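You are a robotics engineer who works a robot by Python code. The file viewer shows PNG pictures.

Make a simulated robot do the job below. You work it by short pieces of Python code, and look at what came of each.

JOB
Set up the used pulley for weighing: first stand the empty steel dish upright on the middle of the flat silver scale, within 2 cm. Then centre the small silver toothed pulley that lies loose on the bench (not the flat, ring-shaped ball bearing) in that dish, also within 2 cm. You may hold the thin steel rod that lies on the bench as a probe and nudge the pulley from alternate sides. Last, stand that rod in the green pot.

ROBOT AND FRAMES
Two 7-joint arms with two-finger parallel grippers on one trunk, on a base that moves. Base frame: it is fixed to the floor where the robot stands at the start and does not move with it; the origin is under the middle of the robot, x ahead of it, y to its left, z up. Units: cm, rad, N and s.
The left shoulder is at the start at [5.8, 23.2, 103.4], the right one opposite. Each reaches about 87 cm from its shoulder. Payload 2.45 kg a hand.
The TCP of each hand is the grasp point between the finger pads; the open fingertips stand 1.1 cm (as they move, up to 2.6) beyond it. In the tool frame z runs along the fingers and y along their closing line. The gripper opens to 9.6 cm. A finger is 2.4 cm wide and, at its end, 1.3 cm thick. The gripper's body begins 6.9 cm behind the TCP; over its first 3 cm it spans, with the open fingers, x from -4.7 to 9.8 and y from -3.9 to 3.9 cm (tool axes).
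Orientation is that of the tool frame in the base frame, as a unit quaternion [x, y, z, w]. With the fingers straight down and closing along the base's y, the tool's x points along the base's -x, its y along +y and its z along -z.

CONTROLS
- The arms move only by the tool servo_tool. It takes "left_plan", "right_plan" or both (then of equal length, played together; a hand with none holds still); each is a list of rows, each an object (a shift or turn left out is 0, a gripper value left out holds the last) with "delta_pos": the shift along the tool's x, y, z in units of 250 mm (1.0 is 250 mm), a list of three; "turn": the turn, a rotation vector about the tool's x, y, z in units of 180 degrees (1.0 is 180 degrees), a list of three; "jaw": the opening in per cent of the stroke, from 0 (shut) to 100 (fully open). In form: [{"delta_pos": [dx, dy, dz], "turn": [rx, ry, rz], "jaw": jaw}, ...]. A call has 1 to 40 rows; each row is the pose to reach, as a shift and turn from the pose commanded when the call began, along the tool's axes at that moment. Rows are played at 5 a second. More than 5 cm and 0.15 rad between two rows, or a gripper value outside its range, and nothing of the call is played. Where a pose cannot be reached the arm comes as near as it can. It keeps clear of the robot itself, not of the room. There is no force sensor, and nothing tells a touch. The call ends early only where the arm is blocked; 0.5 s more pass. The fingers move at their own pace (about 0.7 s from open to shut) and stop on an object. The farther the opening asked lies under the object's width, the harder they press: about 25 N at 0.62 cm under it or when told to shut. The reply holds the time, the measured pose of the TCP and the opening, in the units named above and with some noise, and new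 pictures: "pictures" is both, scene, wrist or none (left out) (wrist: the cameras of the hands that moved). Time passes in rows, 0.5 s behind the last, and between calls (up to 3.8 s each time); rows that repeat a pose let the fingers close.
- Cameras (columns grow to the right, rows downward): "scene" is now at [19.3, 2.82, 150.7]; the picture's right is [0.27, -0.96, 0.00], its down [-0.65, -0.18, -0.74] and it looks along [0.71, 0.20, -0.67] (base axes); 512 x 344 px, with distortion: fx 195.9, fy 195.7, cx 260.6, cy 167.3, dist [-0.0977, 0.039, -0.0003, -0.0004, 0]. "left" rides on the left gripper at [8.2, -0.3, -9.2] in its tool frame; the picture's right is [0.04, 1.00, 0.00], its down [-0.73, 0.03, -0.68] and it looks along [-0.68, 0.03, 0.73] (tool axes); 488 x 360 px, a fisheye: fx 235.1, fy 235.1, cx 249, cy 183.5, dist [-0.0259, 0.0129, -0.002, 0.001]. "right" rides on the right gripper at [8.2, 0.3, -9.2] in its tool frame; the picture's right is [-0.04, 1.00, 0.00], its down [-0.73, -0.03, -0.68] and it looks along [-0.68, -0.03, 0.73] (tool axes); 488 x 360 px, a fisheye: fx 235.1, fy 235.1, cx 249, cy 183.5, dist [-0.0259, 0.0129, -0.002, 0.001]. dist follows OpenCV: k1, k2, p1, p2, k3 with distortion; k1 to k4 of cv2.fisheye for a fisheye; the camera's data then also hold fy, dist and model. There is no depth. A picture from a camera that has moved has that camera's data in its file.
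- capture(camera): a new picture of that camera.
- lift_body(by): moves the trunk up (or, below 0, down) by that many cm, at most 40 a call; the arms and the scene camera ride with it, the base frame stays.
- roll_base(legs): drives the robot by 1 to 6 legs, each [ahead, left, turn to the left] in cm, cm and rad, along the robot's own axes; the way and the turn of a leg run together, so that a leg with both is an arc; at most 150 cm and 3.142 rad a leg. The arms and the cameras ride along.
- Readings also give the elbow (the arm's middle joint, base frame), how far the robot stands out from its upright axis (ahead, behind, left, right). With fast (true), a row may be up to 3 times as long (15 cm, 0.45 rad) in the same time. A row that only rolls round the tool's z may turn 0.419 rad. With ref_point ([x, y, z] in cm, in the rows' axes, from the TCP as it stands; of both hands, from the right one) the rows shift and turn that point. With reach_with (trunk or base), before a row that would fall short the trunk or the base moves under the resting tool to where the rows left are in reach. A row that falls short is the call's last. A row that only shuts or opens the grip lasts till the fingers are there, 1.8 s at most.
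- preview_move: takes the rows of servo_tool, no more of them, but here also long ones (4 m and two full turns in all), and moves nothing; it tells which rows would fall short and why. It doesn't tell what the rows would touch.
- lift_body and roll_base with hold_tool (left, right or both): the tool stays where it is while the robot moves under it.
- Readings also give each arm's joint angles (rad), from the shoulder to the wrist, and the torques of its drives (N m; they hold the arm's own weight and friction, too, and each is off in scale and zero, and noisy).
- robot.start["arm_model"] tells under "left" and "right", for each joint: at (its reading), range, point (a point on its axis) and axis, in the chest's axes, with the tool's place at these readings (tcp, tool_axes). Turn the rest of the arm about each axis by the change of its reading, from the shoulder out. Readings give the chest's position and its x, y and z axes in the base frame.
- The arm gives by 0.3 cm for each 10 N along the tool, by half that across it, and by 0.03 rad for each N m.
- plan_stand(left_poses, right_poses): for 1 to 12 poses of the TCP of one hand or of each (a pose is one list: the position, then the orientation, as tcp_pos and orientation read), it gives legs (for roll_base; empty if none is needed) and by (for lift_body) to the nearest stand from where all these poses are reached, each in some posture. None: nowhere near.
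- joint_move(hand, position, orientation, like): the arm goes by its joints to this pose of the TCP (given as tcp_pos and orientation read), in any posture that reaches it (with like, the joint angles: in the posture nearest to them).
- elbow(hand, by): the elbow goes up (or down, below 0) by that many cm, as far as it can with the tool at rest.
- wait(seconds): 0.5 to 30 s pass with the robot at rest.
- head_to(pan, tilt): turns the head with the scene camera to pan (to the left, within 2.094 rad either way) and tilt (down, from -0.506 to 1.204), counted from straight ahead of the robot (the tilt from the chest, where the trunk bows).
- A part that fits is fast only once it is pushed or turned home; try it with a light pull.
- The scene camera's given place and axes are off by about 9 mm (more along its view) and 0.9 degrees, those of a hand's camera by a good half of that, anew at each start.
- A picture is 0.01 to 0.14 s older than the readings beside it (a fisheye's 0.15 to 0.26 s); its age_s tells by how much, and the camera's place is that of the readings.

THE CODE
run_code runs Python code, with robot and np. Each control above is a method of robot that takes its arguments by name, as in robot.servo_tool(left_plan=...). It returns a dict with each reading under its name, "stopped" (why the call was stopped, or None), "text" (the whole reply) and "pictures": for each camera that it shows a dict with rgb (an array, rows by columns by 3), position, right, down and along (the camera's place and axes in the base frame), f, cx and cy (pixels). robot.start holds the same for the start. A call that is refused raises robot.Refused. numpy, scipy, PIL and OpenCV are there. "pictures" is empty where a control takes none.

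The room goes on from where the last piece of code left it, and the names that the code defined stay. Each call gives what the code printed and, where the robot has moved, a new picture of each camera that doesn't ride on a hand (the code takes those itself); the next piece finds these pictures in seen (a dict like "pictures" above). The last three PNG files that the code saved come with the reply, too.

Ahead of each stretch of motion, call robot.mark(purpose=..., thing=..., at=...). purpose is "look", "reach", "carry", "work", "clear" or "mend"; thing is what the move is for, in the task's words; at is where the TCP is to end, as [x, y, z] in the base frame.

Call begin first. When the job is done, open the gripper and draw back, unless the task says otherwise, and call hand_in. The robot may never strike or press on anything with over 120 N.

Request:
begin()

```text
The code runs in /workdir/runs/start0.
clock: 0.0
left_tcp_pos: [39.92, 37.98, 114.53]
left_orientation: [0.0, 1.0, -0.001, -0.001]
left_grip_width: 9.62
left_joint angles: [2.902, 1.052, -2.091, 1.679, -0.984, 2.014, -2.527]
left_joint torques: [9.54, -7.47, 6.62, -2.7, 0.07, 0.0, 0.08]
left_elbow: [15.04, 52.08, 120.42]
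right_tcp_pos: [45.25, -2.75, 116.24]
right_orientation: [0.0, 1.0, 0.0, -0.001]
right_grip_width: 9.61
right_joint angles: [2.327, 0.258, -1.346, 1.356, -1.065, 2.009, -1.864]
right_joint torques: [19.32, 2.14, 7.31, -3.54, 0.01, -0.27, -0.24]
right_elbow: [33.73, -28.79, 122.27]
trunk travel left (down, up): [-20.4, 36.2]
robot x, y, heading: [0.09, 0.06, 0.001]
stands out: [49.9, 31.1, 59.6, 36.2]
chest position: [4.18, 0.23, 103.64]
chest axes: [[0.9823, -0.0004, -0.1875], [0.0, 1.0, -0.0021], [0.1875, 0.0021, 0.9823]]
head pan, tilt: [0.272, 0.731]
at 0 s; pictures: scene
```

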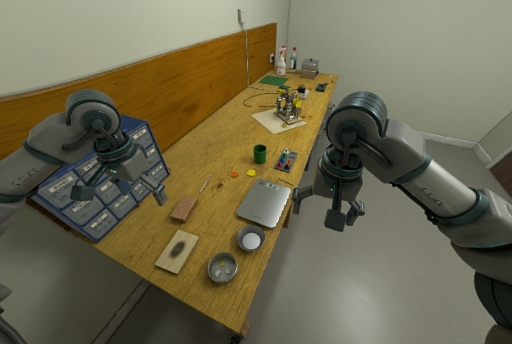

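```python
from PIL import Image
import cv2, json
print(robot.start.keys())
for k,v in robot.start.items():
    if k not in ('pictures','text'): print(k, v)
P={}
for c in ['scene','left','right']:
    r=robot.capture(camera=c)
    p=r['pictures'][c]; P[c]=p
    print(c,{k:v for k,v in p.items() if k!='rgb'})
im=Image.fromarray(P['scene']['rgb'])
im.crop((140,120,330,310)).resize((1140,1140),Image.BICUBIC).save('s.png')
Image.fromarray(P['left']['rgb']).resize((976,720),Image.BICUBIC).save('l.png')
Image.fromarray(P['right']['rgb']).resize((976,720),Image.BICUBIC).save('r.png')
```

```text
dict_keys(['stopped', 'text', 'clock', 'left_tcp_pos', 'left_orientation', 'left_grip_width', 'left_joint angles', 'left_joint torques', 'left_elbow', 'right_tcp_pos', 'right_orientation', 'right_grip_width', 'right_joint angles', 'right_joint torques', 'right_elbow', 'trunk travel left (down, up)', 'robot x, y, heading', 'stands out', 'chest position', 'chest axes', 'head pan, tilt', 'pictures', 'arm_model'])
stopped None
clock 0.0
left_tcp_pos [39.92, 37.98, 114.53]
left_orientation [0.0, 1.0, -0.001, -0.001]
left_grip_width 9.62
left_joint angles [2.902, 1.052, -2.091, 1.679, -0.984, 2.014, -2.527]
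left_joint torques [9.54, -7.47, 6.62, -2.7, 0.07, 0.0, 0.08]
left_elbow [15.04, 52.08, 120.42]
right_tcp_pos [45.25, -2.75, 116.24]
right_orientation [0.0, 1.0, 0.0, -0.001]
right_grip_width 9.61
right_joint angles [2.327, 0.258, -1.346, 1.356, -1.065, 2.009, -1.864]
right_joint torques [19.32, 2.14, 7.31, -3.54, 0.01, -0.27, -0.24]
right_elbow [33.73, -28.79, 122.27]
trunk travel left (down, up) [-20.4, 36.2]
robot x, y, heading [0.09, 0.06, 0.001]
stands out [49.9, 31.1, 59.6, 36.2]
chest position [4.18, 0.23, 103.64]
chest axes [[0.9823, -0.0004, -0.1875], [0.0, 1.0, -0.0021], [0.1875, 0.0021, 0.9823]]
head pan, tilt [0.272, 0.731]
arm_model {'left': {'at': [2.90178, 1.05261, -2.09073, 1.67953, -0.98489, 2.01428, -2.52706], 'range': [[-1.15192, 2.96706], [-0.40143, 2.56563], [-2.56563, 2.56563], [0.03491, 2.51327], [-2.86234, 2.86234], [-2.00713, 2.00713], [-3.00197, 3.00197]], 'point': [[1.52, 15.92, 0.09], [1.52, 23.02, 0.11], [2.7, 31.95, 5.09], [7.47, 51.49, 18.57], [14.56, 48.67, 25.92], [28.4, 37.42, 37.99], [29.45, 37.44, 32.59]], 'axis': [[0.0004, -1.0, -0.0021], [-0.9724, -0.0009, 0.2333], [-0.1152, -0.8678, -0.4834], [0.7431, 0.2477, -0.6216], [-0.6428, 0.5224, -0.5603], [0.5659, 0.8168, 0.1124], [-0.1906, -0.003, 0.9817]], 'slides': [False, False, False, False, False, False, False], 'tcp': [32.34, 37.48, 17.71], 'tool_axes': [[-0.9817, 0.0005, -0.1906], [-0.0001, 1.0, 0.0031], [0.1906, 0.003, -0.9817]]}, 'right': {'at': [2.32583, 0.25744, -1.34495, 1.35542, -1.06413, 2.00957, -1.86349], 'range': [[-1.15192, 2.96706], [-0.40143, 2.56563], [-2.56563, 2.56563], [0.03491, 2.51327], [-2.86234, 2.86234], [-2.00713, 2.00713], [-3.00197, 3.00197]], 'point': [[1.53, -16.36, 0.03], [1.54, -23.46, 0.01], [8.76, -26.09, 6.86], [25.69, -29.37, 23.86], [29.53, -21.97, 30.38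], [33.3, -3.33, 40.5], [34.35, -3.31, 35.1]], 'axis': [[0.0004, -1.0, -0.0021], [0.6885, 0.0018, -0.7253], [0.7015, -0.2557, 0.6652], [-0.7122, -0.2182, 0.6672], [0.1749, 0.8654, 0.4696], [-0.94, 0.2886, -0.1819], [0.1909, 0.0032, -0.9816]], 'slides': [False, False, False, False, False, False, False], 'tcp': [37.24, -3.26, 20.22], 'tool_axes': [[-0.9816, 0.0001, -0.1909], [-0.0005, 1.0, 0.0032], [0.1909, 0.0032, -0.9816]]}}
scene {'position': array([ 19.3 ,   2.82, 150.7 ]), 'right': array([ 2.687e-01, -9.632e-01,  9.000e-04]), 'down': array([-0.6468, -0.1811, -0.7409]), 'along': array([ 0.7138,  0.1985, -0.6717]), 'f': 195.9, 'cx': 260.6, 'cy': 167.3, 'fy': 195.7, 'dist': array([-0.0977,  0.039 , -0.0003, -0.0004,  0.    ]), 'model': 'radial', 'age_s': 0.052}
left {'position': array([ 31.75,  37.6 , 123.77]), 'right': array([-0.0404,  0.9992, -0.0027]), 'down': array([0.7334, 0.0315, 0.6791]), 'along': array([ 0.6786,  0.0254, -0.7341]), 'f': 235.1, 'cx': 249.0, 'cy': 183.5, 'fy': 235.1, 'dist': array([-0.0259,  0.0129, -0.002 ,  0.001 ]), 'model': 'fisheye', 'age_s': 0.177}
right {'position': array([ 36.98,  -2.35, 125.44]), 'right': array([ 3.940e-02,  9.992e-01, -3.000e-04]), 'down': array([ 0.7336, -0.0287,  0.6791]), 'along': array([ 0.6785, -0.0269, -0.7341]), 'f': 235.1, 'cx': 249.0, 'cy': 183.5, 'fy': 235.1, 'dist': array([-0.0259,  0.0129, -0.002 ,  0.001 ]), 'model': 'fisheye', 'age_s': 0.204}
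at 0 s; pictures: s.png, l.png, r.png
```

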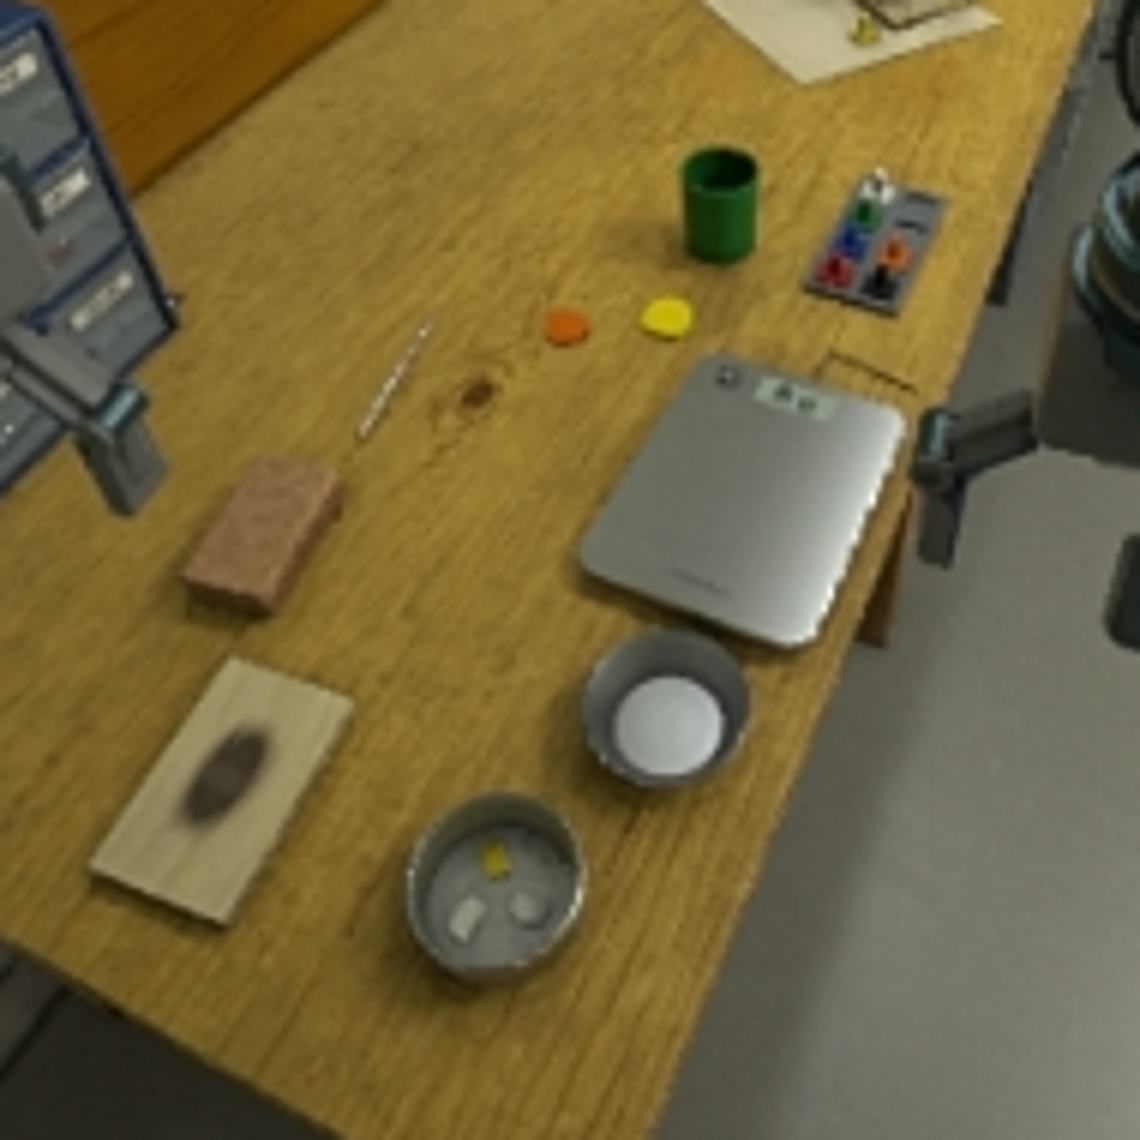

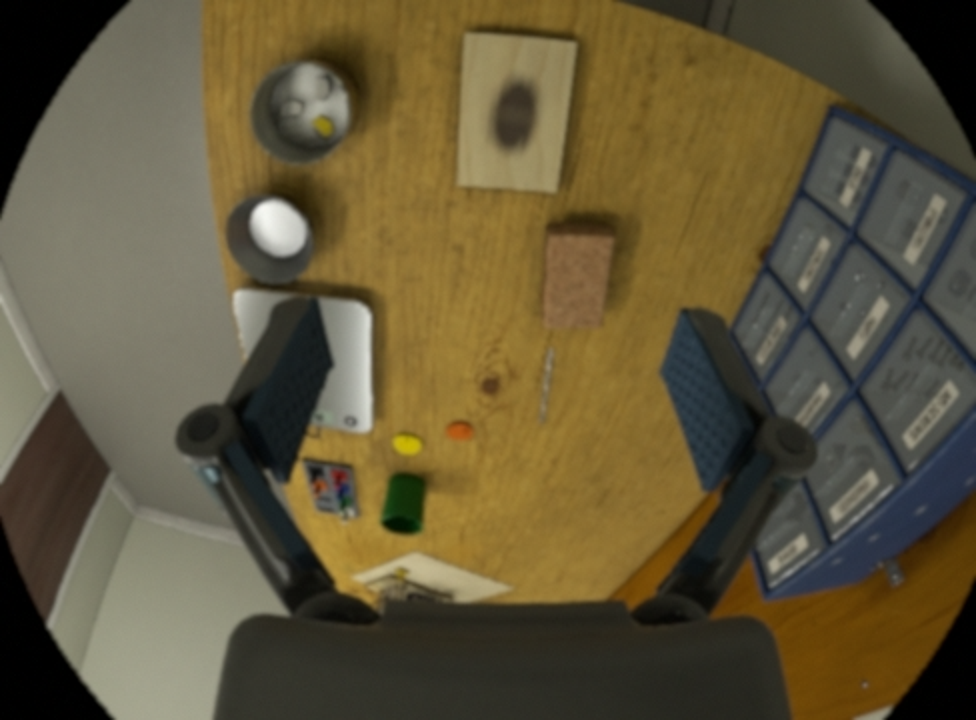

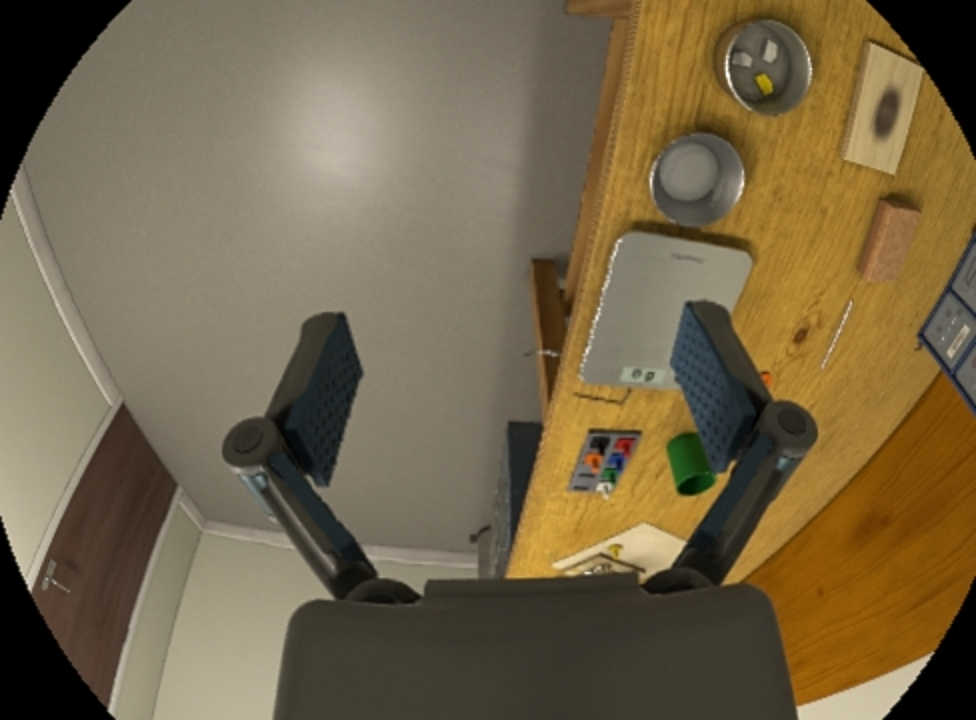

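```python
im.resize((1536,1032),Image.BICUBIC).save('s.png')
im.crop((220,30,350,160)).resize((1170,1170),Image.BICUBIC).save('s2.png')
im.crop((20,90,200,270)).resize((1080,1080),Image.BICUBIC).save('s3.png')
```

```text
at 0 s; pictures: s.png, s2.png, s3.png
```

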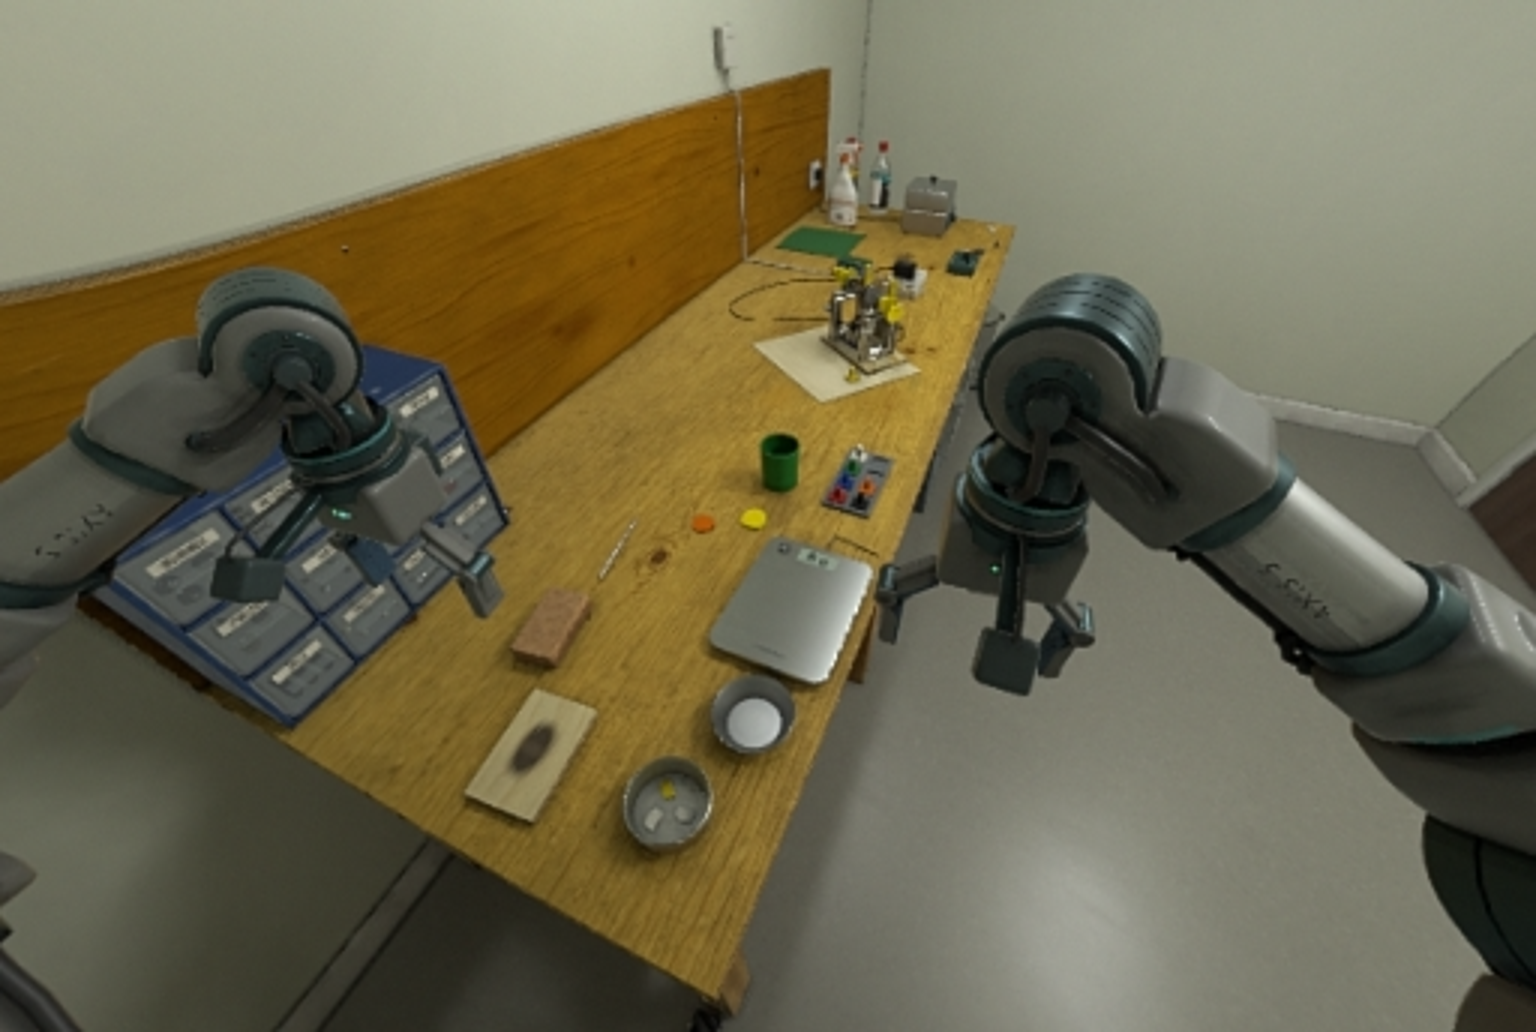

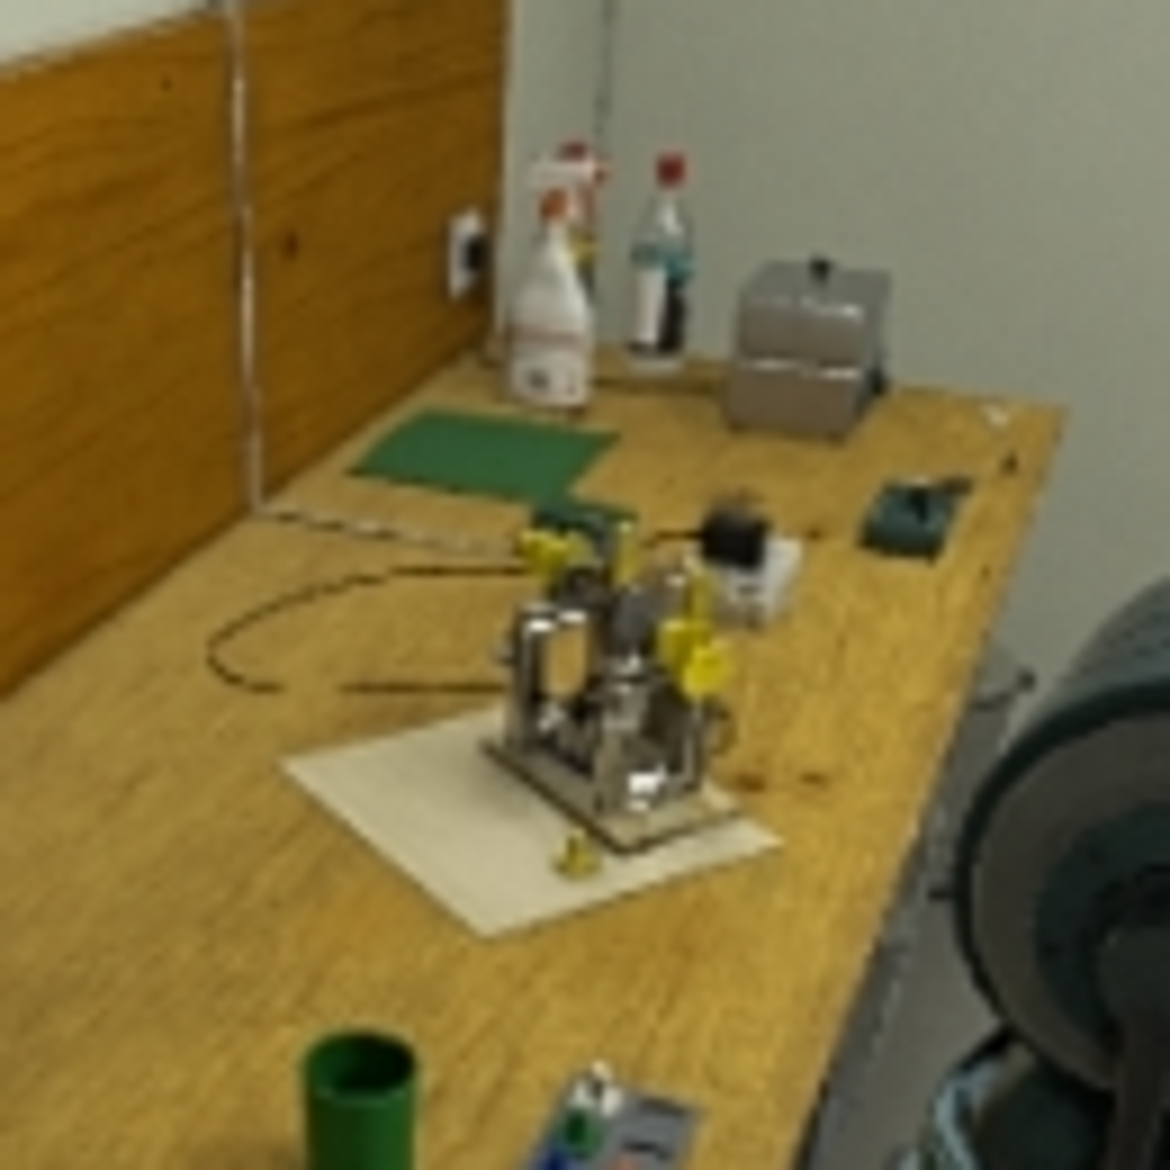

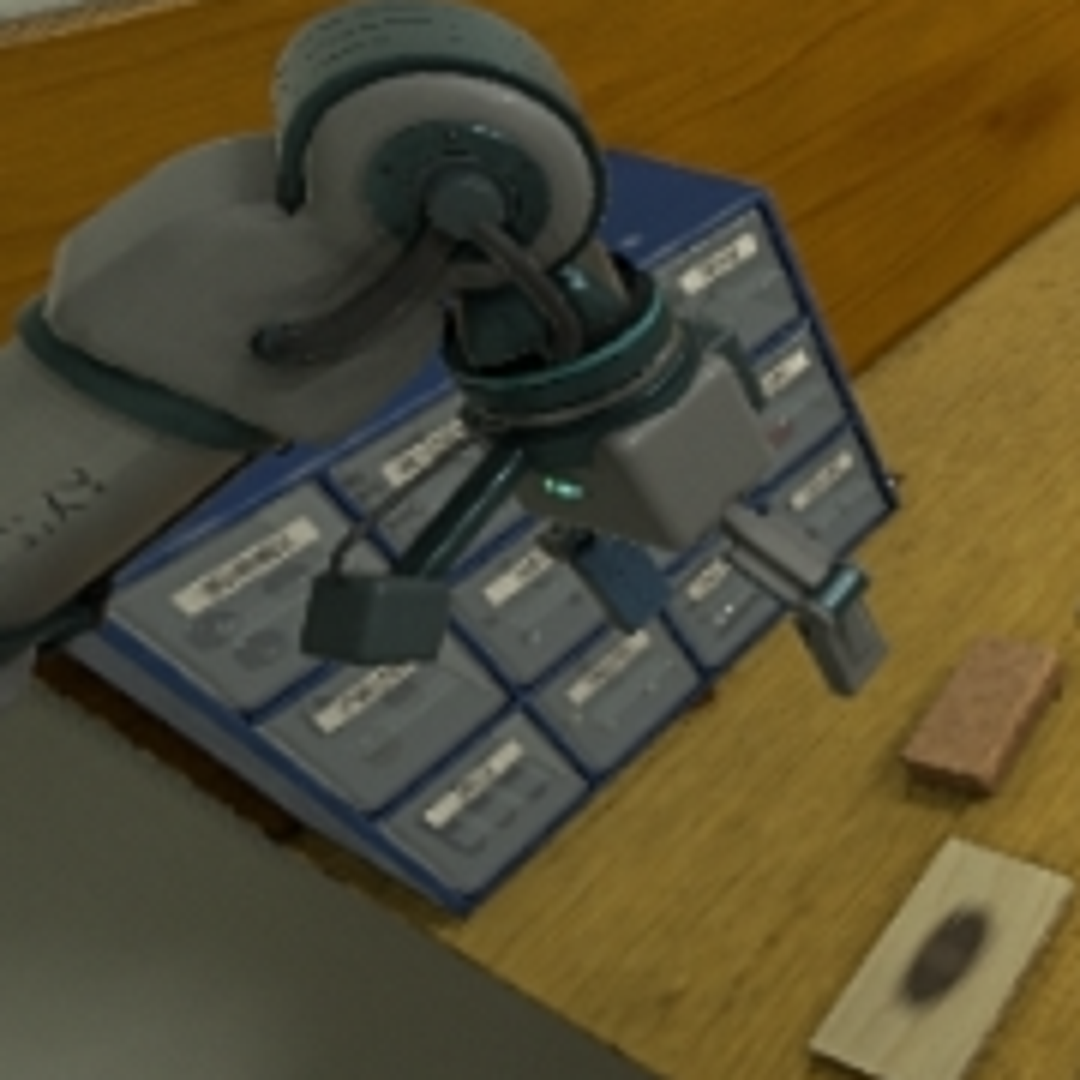

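```python
from scipy.spatial.transform import Rotation as R
def ray(p,u,v):
    K=np.array([[p['f'],0,p['cx']],[0,p['fy'],p['cy']],[0,0,1.]])
    pt=np.array([[[u,v]]],float)
    if p['model']=='fisheye':
        xd=(u-p['cx'])/p['f']; yd=(v-p['cy'])/p['fy']; td=np.hypot(xd,yd); k=p['dist']; t=td
        for i in range(20):
            f=t*(1+k[0]*t**2+k[1]*t**4+k[2]*t**6+k[3]*t**8)-td
            df=1+3*k[0]*t**2+5*k[1]*t**4+7*k[2]*t**6+9*k[3]*t**8
            t-=f/df
        c=np.array([np.sin(t)*xd/max(td,1e-9),np.sin(t)*yd/max(td,1e-9),np.cos(t)])
    else:
        n=cv2.undistortPointsIter(pt,K,np.array(p['dist'],float),None,None,(3,50,1e-9))[0,0]
        c=np.array([n[0],n[1],1.])
    d=c[0]*p['right']+c[1]*p['down']+c[2]*p['along']
    return np.array(p['position'],float), d/np.linalg.norm(d)
def proj(p,X):
    X=np.atleast_2d(np.array(X,float))-p['position']
    x=X@p['right']; y=X@p['down']; z=X@p['along']; k=p['dist']
    if p['model']=='fisheye':
        r=np.hypot(x,y); t=np.arctan2(r,z)
        td=t*(1+k[0]*t**2+k[1]*t**4+k[2]*t**6+k[3]*t**8)
        xd=td*x/np.maximum(r,1e-9); yd=td*y/np.maximum(r,1e-9)
    else:
        a=x/z;b=y/z;r2=a*a+b*b; s=1+k[0]*r2+k[1]*r2**2+k[4]*r2**3
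        xd=a*s+2*k[2]*a*b+k[3]*(r2+2*a*a); yd=b*s+k[2]*(r2+2*b*b)+2*k[3]*a*b
    return np.stack([p['f']*xd+p['cx'],p['fy']*yd+p['cy']],-1)
def onz(p,u,v,z):
    o,d=ray(p,u,v); return o+d*(z-o[2])/d[2]
def tri(obs):
    A=np.zeros((3,3));b=np.zeros(3);rs=[]
    for p,u,v in obs:
        o,d=ray(p,u,v);M=np.eye(3)-np.outer(d,d);A+=M;b+=M@o;rs.append((o,d))
    X=np.linalg.solve(A,b)
    return X,[round(float(np.linalg.norm(np.cross(X-o,d))),2) for o,d in rs]
def crop(p,box,scale,name):
    im=Image.fromarray(p['rgb']).crop(box); im=im.resize((im.width*scale,im.height*scale),Image.BICUBIC); im.save(name)
def ortho(p,x0,x1,y0,y1,z,res=10):
    # top-down: up = +x, left=+y
    xs=np.arange(x1,x0,-1/res); ys=np.arange(y1,y0,-1/res)
    XX,YY=np.meshgrid(xs,ys,indexing='ij')
    uv=proj(p,np.stack([XX.ravel(),YY.ravel(),np.full(XX.size,z)],-1)).reshape(XX.shape+(2,)).astype(np.float32)
    return cv2.remap(p['rgb'],uv[...,0],uv[...,1],cv2.INTER_CUBIC)
def h(x): return (x+0.5)/2-0.5
def s6(x,y): return (140+(x+.5)/6-.5,120+(y+.5)/6-.5)
pts={'knot':(s6(478,395),(490,385),(801,334)),'yellow':(s6(667,317),(407,444),None),'orange':(s6(566,327),(460,431),None),
'spot':(s6(225,778),(515,116),(887,113)),'rodnear':(s6(362,438),(552,349),(851,300)),'rodfar':(s6(432,322),(543,422),(824,366))}
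for k,(a,b,c) in pts.items():
    o=[(P['scene'],*a),(P['left'],h(b[0]),h(b[1]))]
    if c:o.append((P['right'],h(c[0]),h(c[1])))
    print(k,*tri(o))
crop(P['right'],(310,0,488,300),4,'r.png')
crop(P['left'],(90,0,400,310),4,'l.png')
```

```text
knot [73.21001004 38.12775713 82.33704342] [0.89, 0.11, 0.79]
yellow [86.11879175 26.46343046 82.5612823 ] [0.42, 0.42]
orange [82.96596353 34.28857034 82.27999578] [0.42, 0.42]
spot [40.30001397 39.24726595 83.74399094] [0.35, 0.17, 0.22]
rodnear [67.12082146 45.14672773 82.09317325] [0.68, 0.06, 0.64]
rodfar [79.42806342 45.33912992 82.65997125] [0.94, 0.07, 0.96]
at 0 s; pictures: r.png, l.png
```

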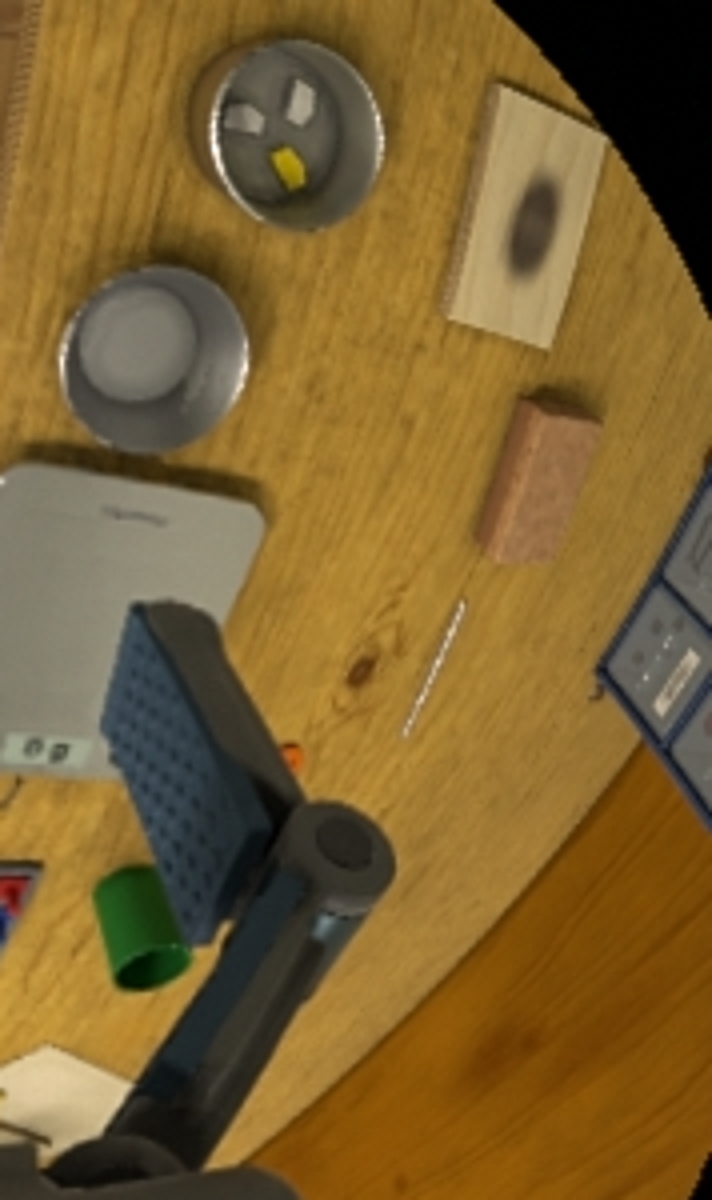

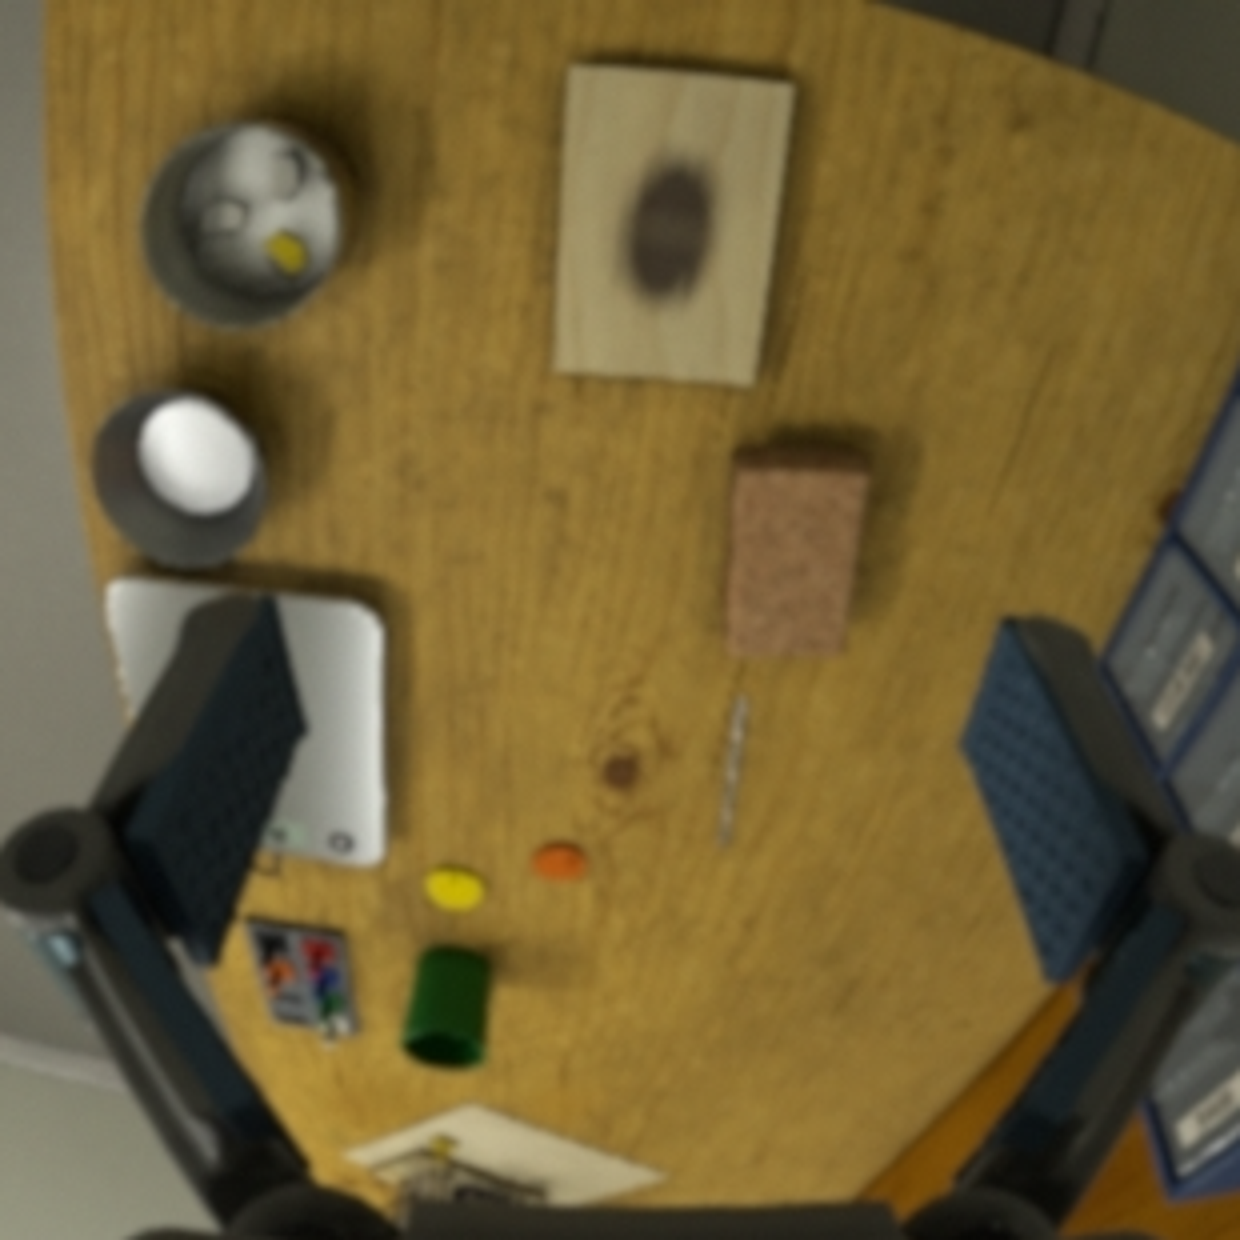

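```python
def avgcap(c,n=6):
    ps=[robot.capture(camera=c)['pictures'][c] for i in range(n)]
    p=dict(ps[-1]); p['rgb']=np.clip(np.mean([q['rgb'].astype(float) for q in ps],0)+.5,0,255).astype(np.uint8)
    p['position']=np.mean([q['position'] for q in ps],0)
    return p
def grid(img,x0,x1,y0,y1,res,step=10):
    img=img.copy()
    for x in np.arange(np.ceil(x0/step)*step,x1,step):
        r=int(round((x1-x)*res)); cv2.line(img,(0,r),(12,r),(255,255,255),1); cv2.putText(img,'%g'%x,(14,r+4),0,0.4,(255,255,255),1)
        for y in np.arange(np.ceil(y0/step)*step,y1,step):
            c=int(round((y1-y)*res)); cv2.drawMarker(img,(c,r),(0,255,255),cv2.MARKER_CROSS,5,1)
    for y in np.arange(np.ceil(y0/step)*step,y1,step):
        c=int(round((y1-y)*res)); cv2.putText(img,'%g'%y,(c-8,12),0,0.4,(255,255,255),1)
    return img
S0=avgcap('scene'); L0=avgcap('left'); R0=avgcap('right')
Image.fromarray(grid(ortho(S0,15,130,-5,100,82,10),15,130,-5,100,10)).save('o1.png')
Image.fromarray(grid(ortho(S0,100,330,-10,110,82,5),100,330,-10,110,5)).save('o2.png')
crop(S0,(295,60,345,110),20,'c.png')
print(onz(S0,20+897/6,90+480/6,82.5))
print(onz(R0,310+597/4,690/4,82.5))
```

```text
[76.97077171 68.03688545 82.5       ]
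[74.40908102 66.58917828 82.5       ]
at 0 s; pictures: o1.png, o2.png, c.png
```

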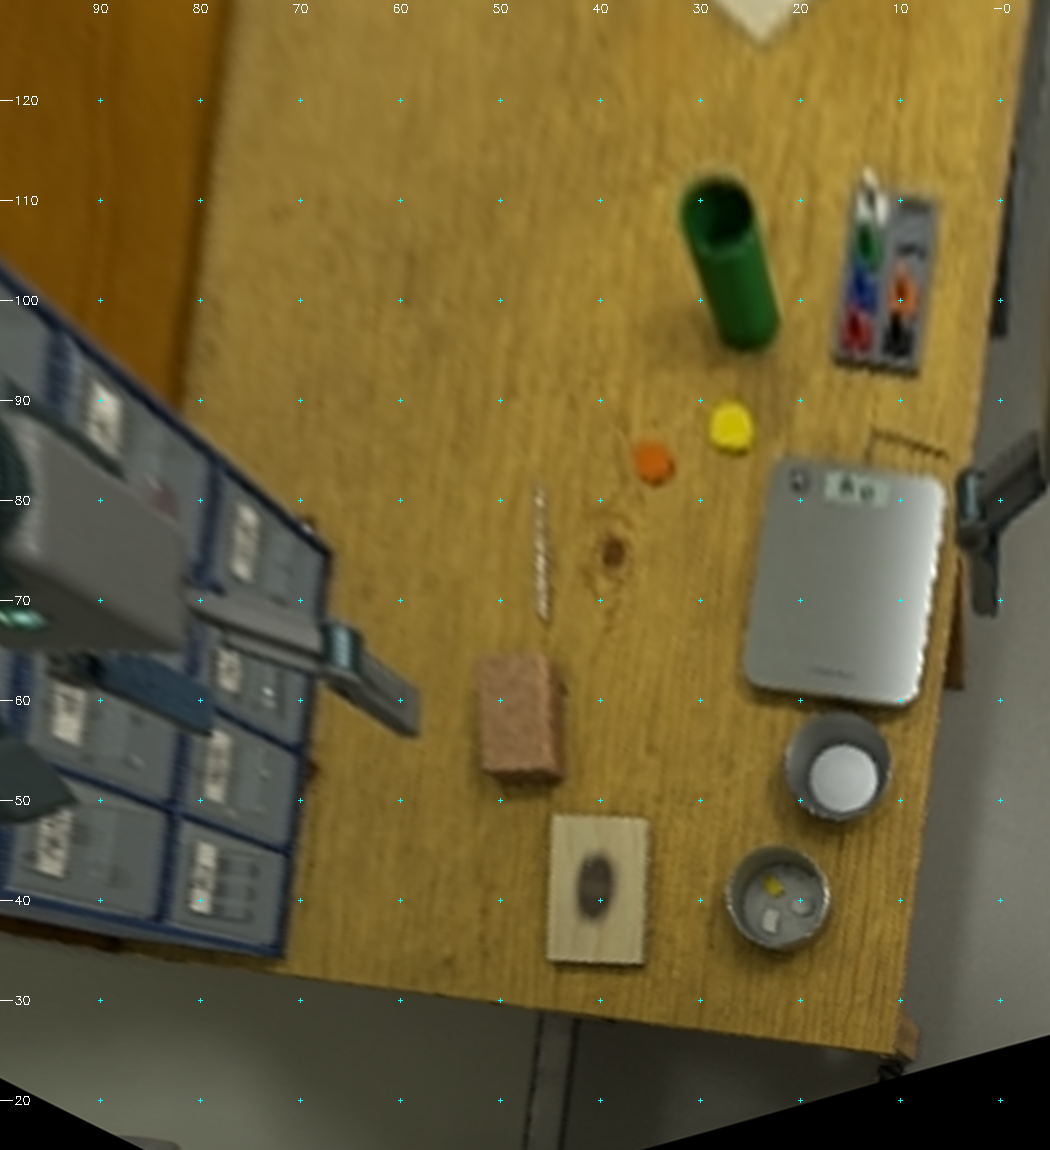

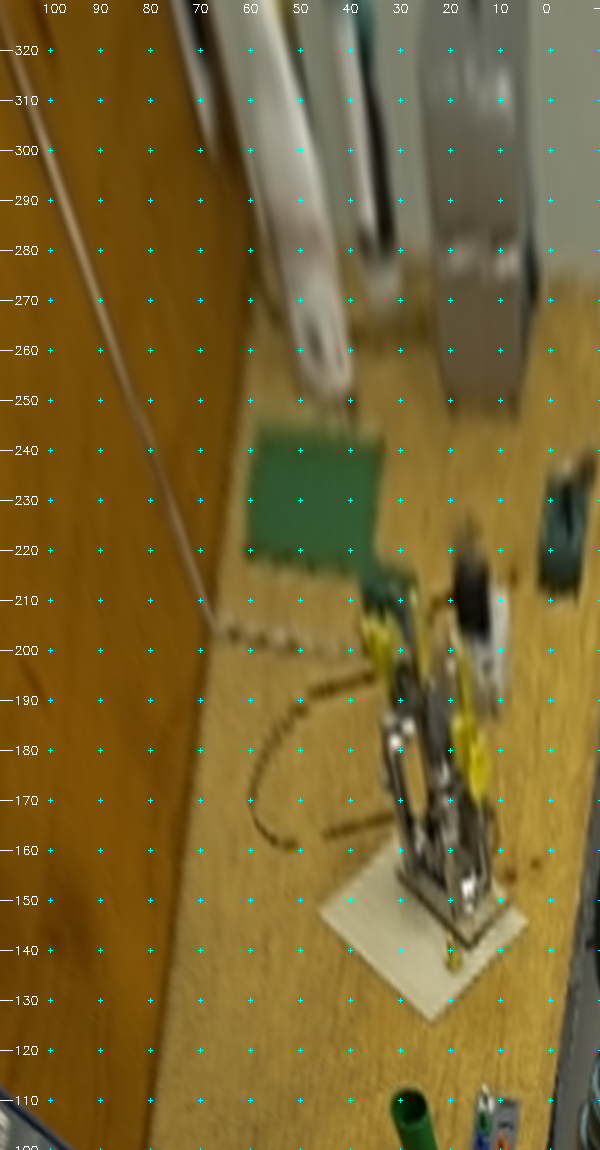

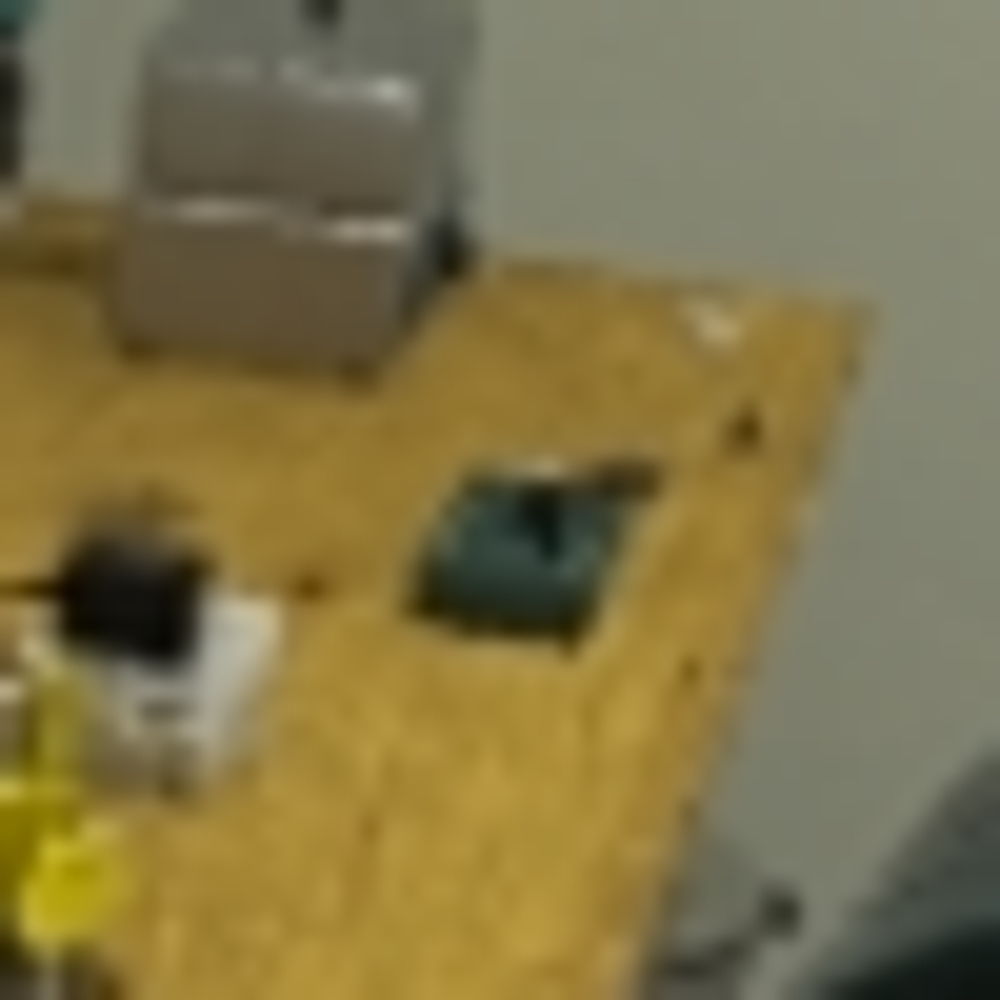

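```python
crop(S0,(230,218,274,262),22,'a.png')
crop(R0,(318,58,380,120),16,'b.png')
crop(L0,(106,90,168,152),16,'c.png')
```

```text
at 0 s; pictures: a.png, b.png, c.png
```

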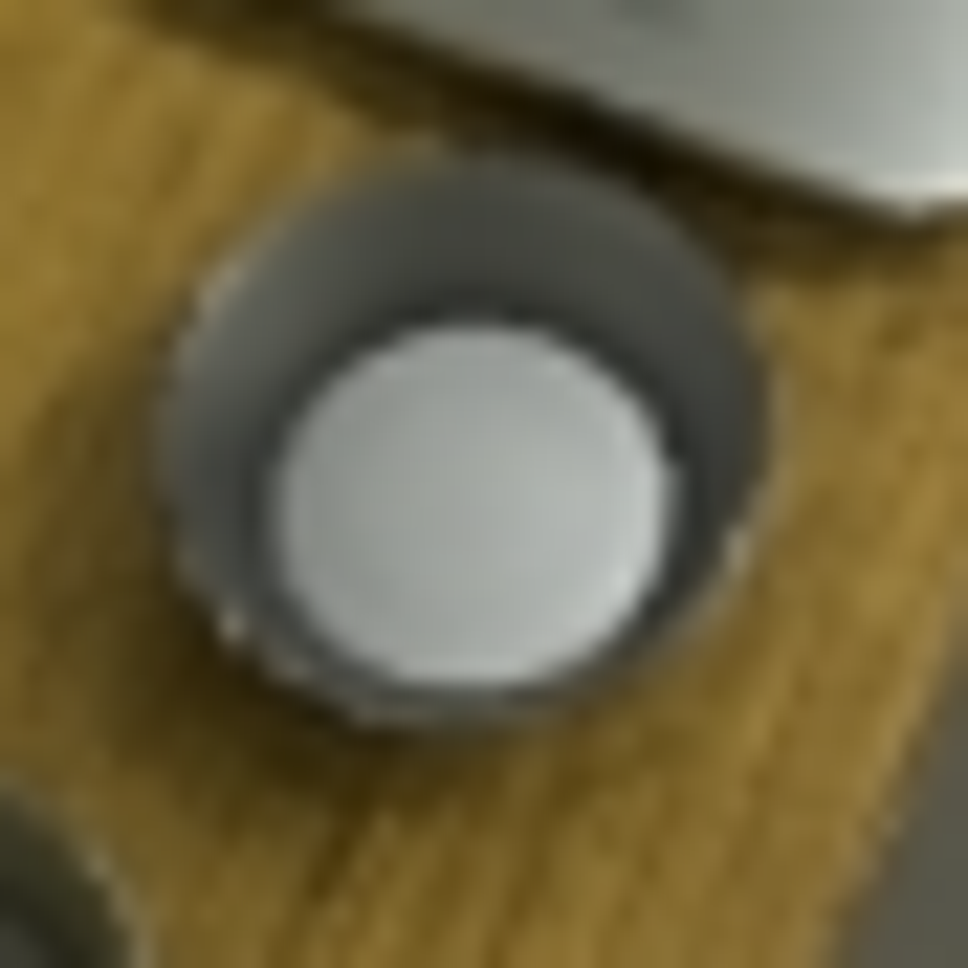

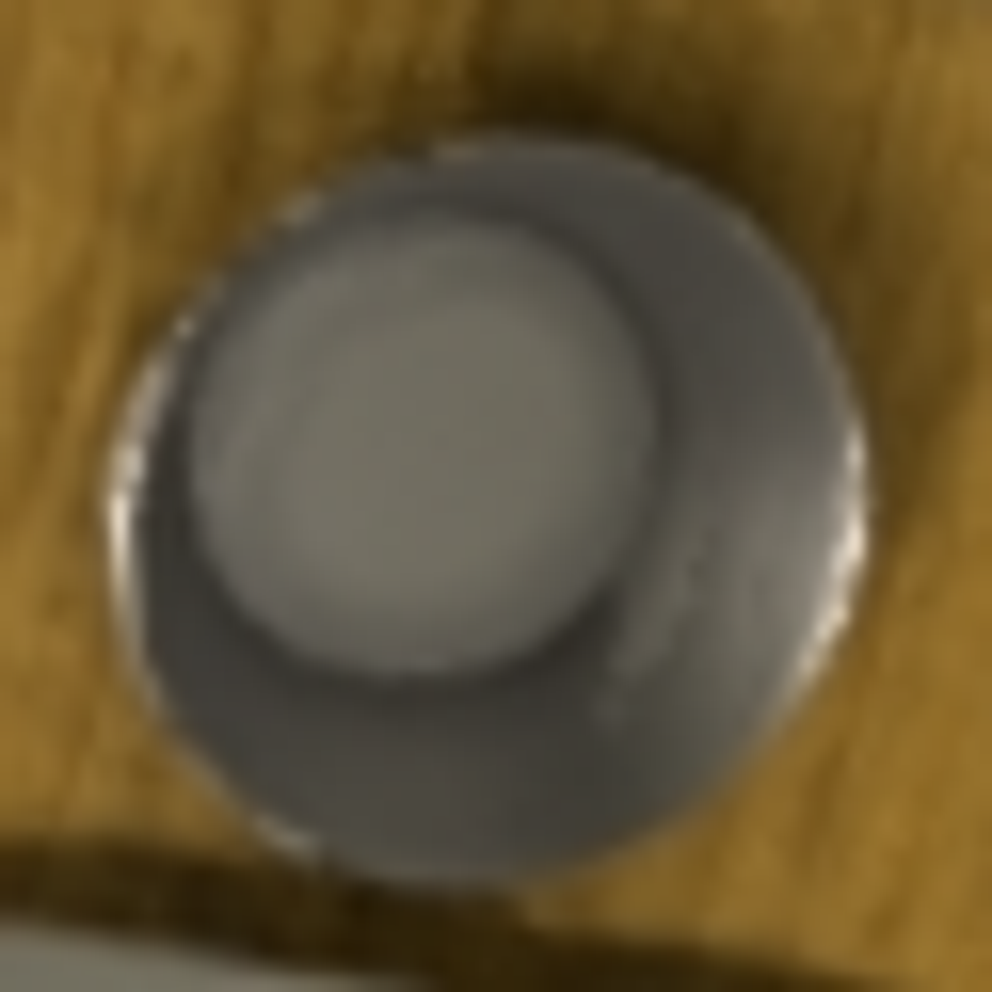

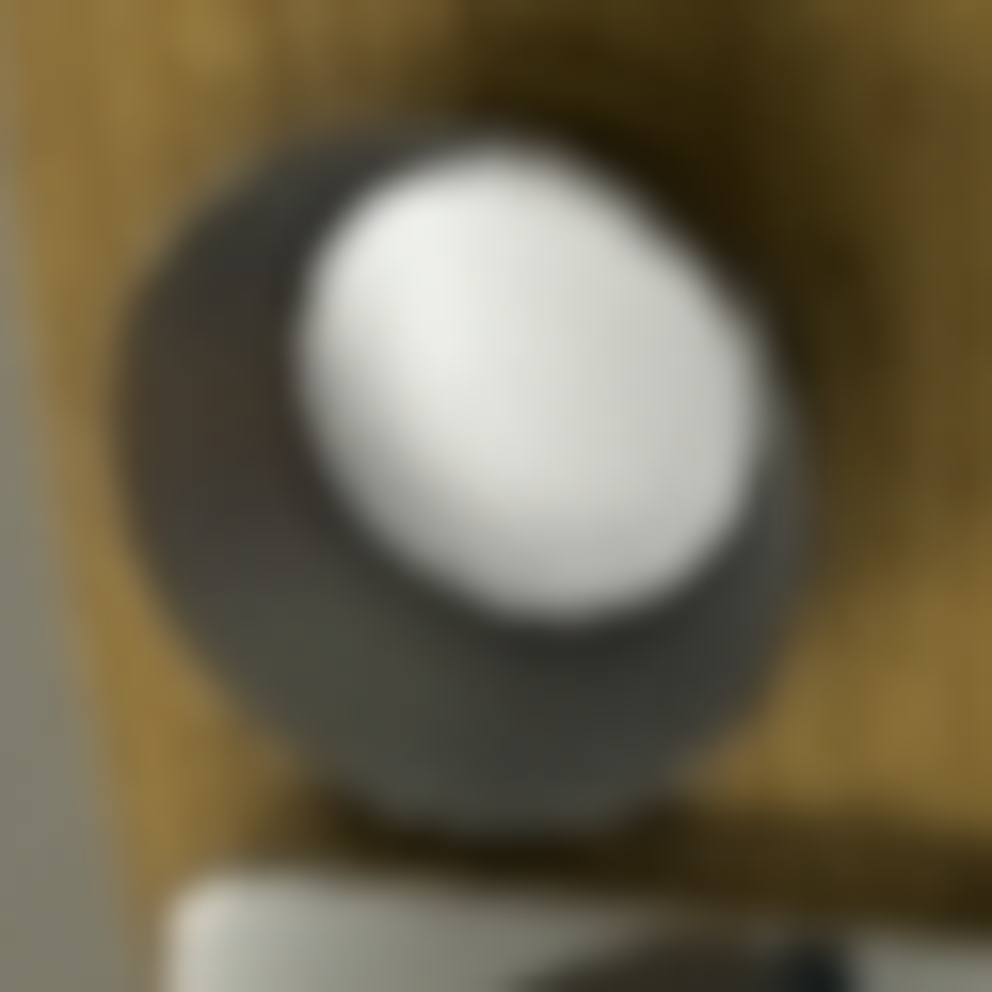

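```python
from scipy.optimize import least_squares
def cp(box,s,pts): return [(box[0]+(x+.5)/s-.5,box[1]+(y+.5)/s-.5) for x,y in pts]
rimS=cp((230,218),22,[(480,148),(330,180),(205,295),(152,440),(180,570),(280,690),(450,735),(620,685),(745,560),(785,420),(735,265),(620,175)])
rimR=cp((318,58),16,[(520,130),(380,160),(275,220),(170,335),(105,510),(135,680),(250,825),(440,893),(620,850),(790,710),(868,520),(830,330),(720,190)])
rimL=cp((106,90),16,[(400,118),(240,165),(130,300),(110,450),(170,630),(300,770),(500,840),(680,785),(790,640),(815,510)])
flS=cp((230,218),22,[(480,322),(340,375),(275,510),(320,630),(460,688),(610,630),(672,490),(610,370)])
flR=cp((318,58),16,[(440,208),(280,265),(190,440),(240,610),(410,680),(580,610),(658,420),(590,265)])
flL=cp((106,90),16,[(340,220),(297,350),(360,510),(560,628),(700,560),(762,420)])
def circfit(obs,x0):
    def f(x):
        r=[]
        for p,pts in obs:
            for u,v in pts:
                X=onz(p,u,v,x[2]); r.append(np.hypot(X[0]-x[0],X[1]-x[1])-x[3])
        return r
    s=least_squares(f,x0); return s.x.round(2),np.std(s.fun).round(3)
print('rim',circfit([(S0,rimS),(R0,rimR),(L0,rimL)],[53,16,86,5]))
print('rimRL',circfit([(R0,rimR),(L0,rimL)],[53,16,86,5]))
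print('floor',circfit([(S0,flS),(R0,flR),(L0,flL)],[53,16,82,3]))
print('floorRL',circfit([(R0,flR),(L0,flL)],[53,16,82,3]))
a=[grid(ortho(p,25,105,0,70,82,7),25,105,0,70,7) for p in (S0,L0,R0)]
Image.fromarray(np.hstack(a)).save('o1.png')
```

```text
rim (array([51.33, 15.58, 85.6 ,  5.02]), np.float64(0.274))
rimRL (array([51.1 , 15.66, 85.61,  4.94]), np.float64(0.124))
floor (array([51.28, 15.57, 83.13,  3.27]), np.float64(0.261))
floorRL (array([51.05, 15.67, 83.04,  3.27]), np.float64(0.136))
at 0 s; pictures: o1.png
```

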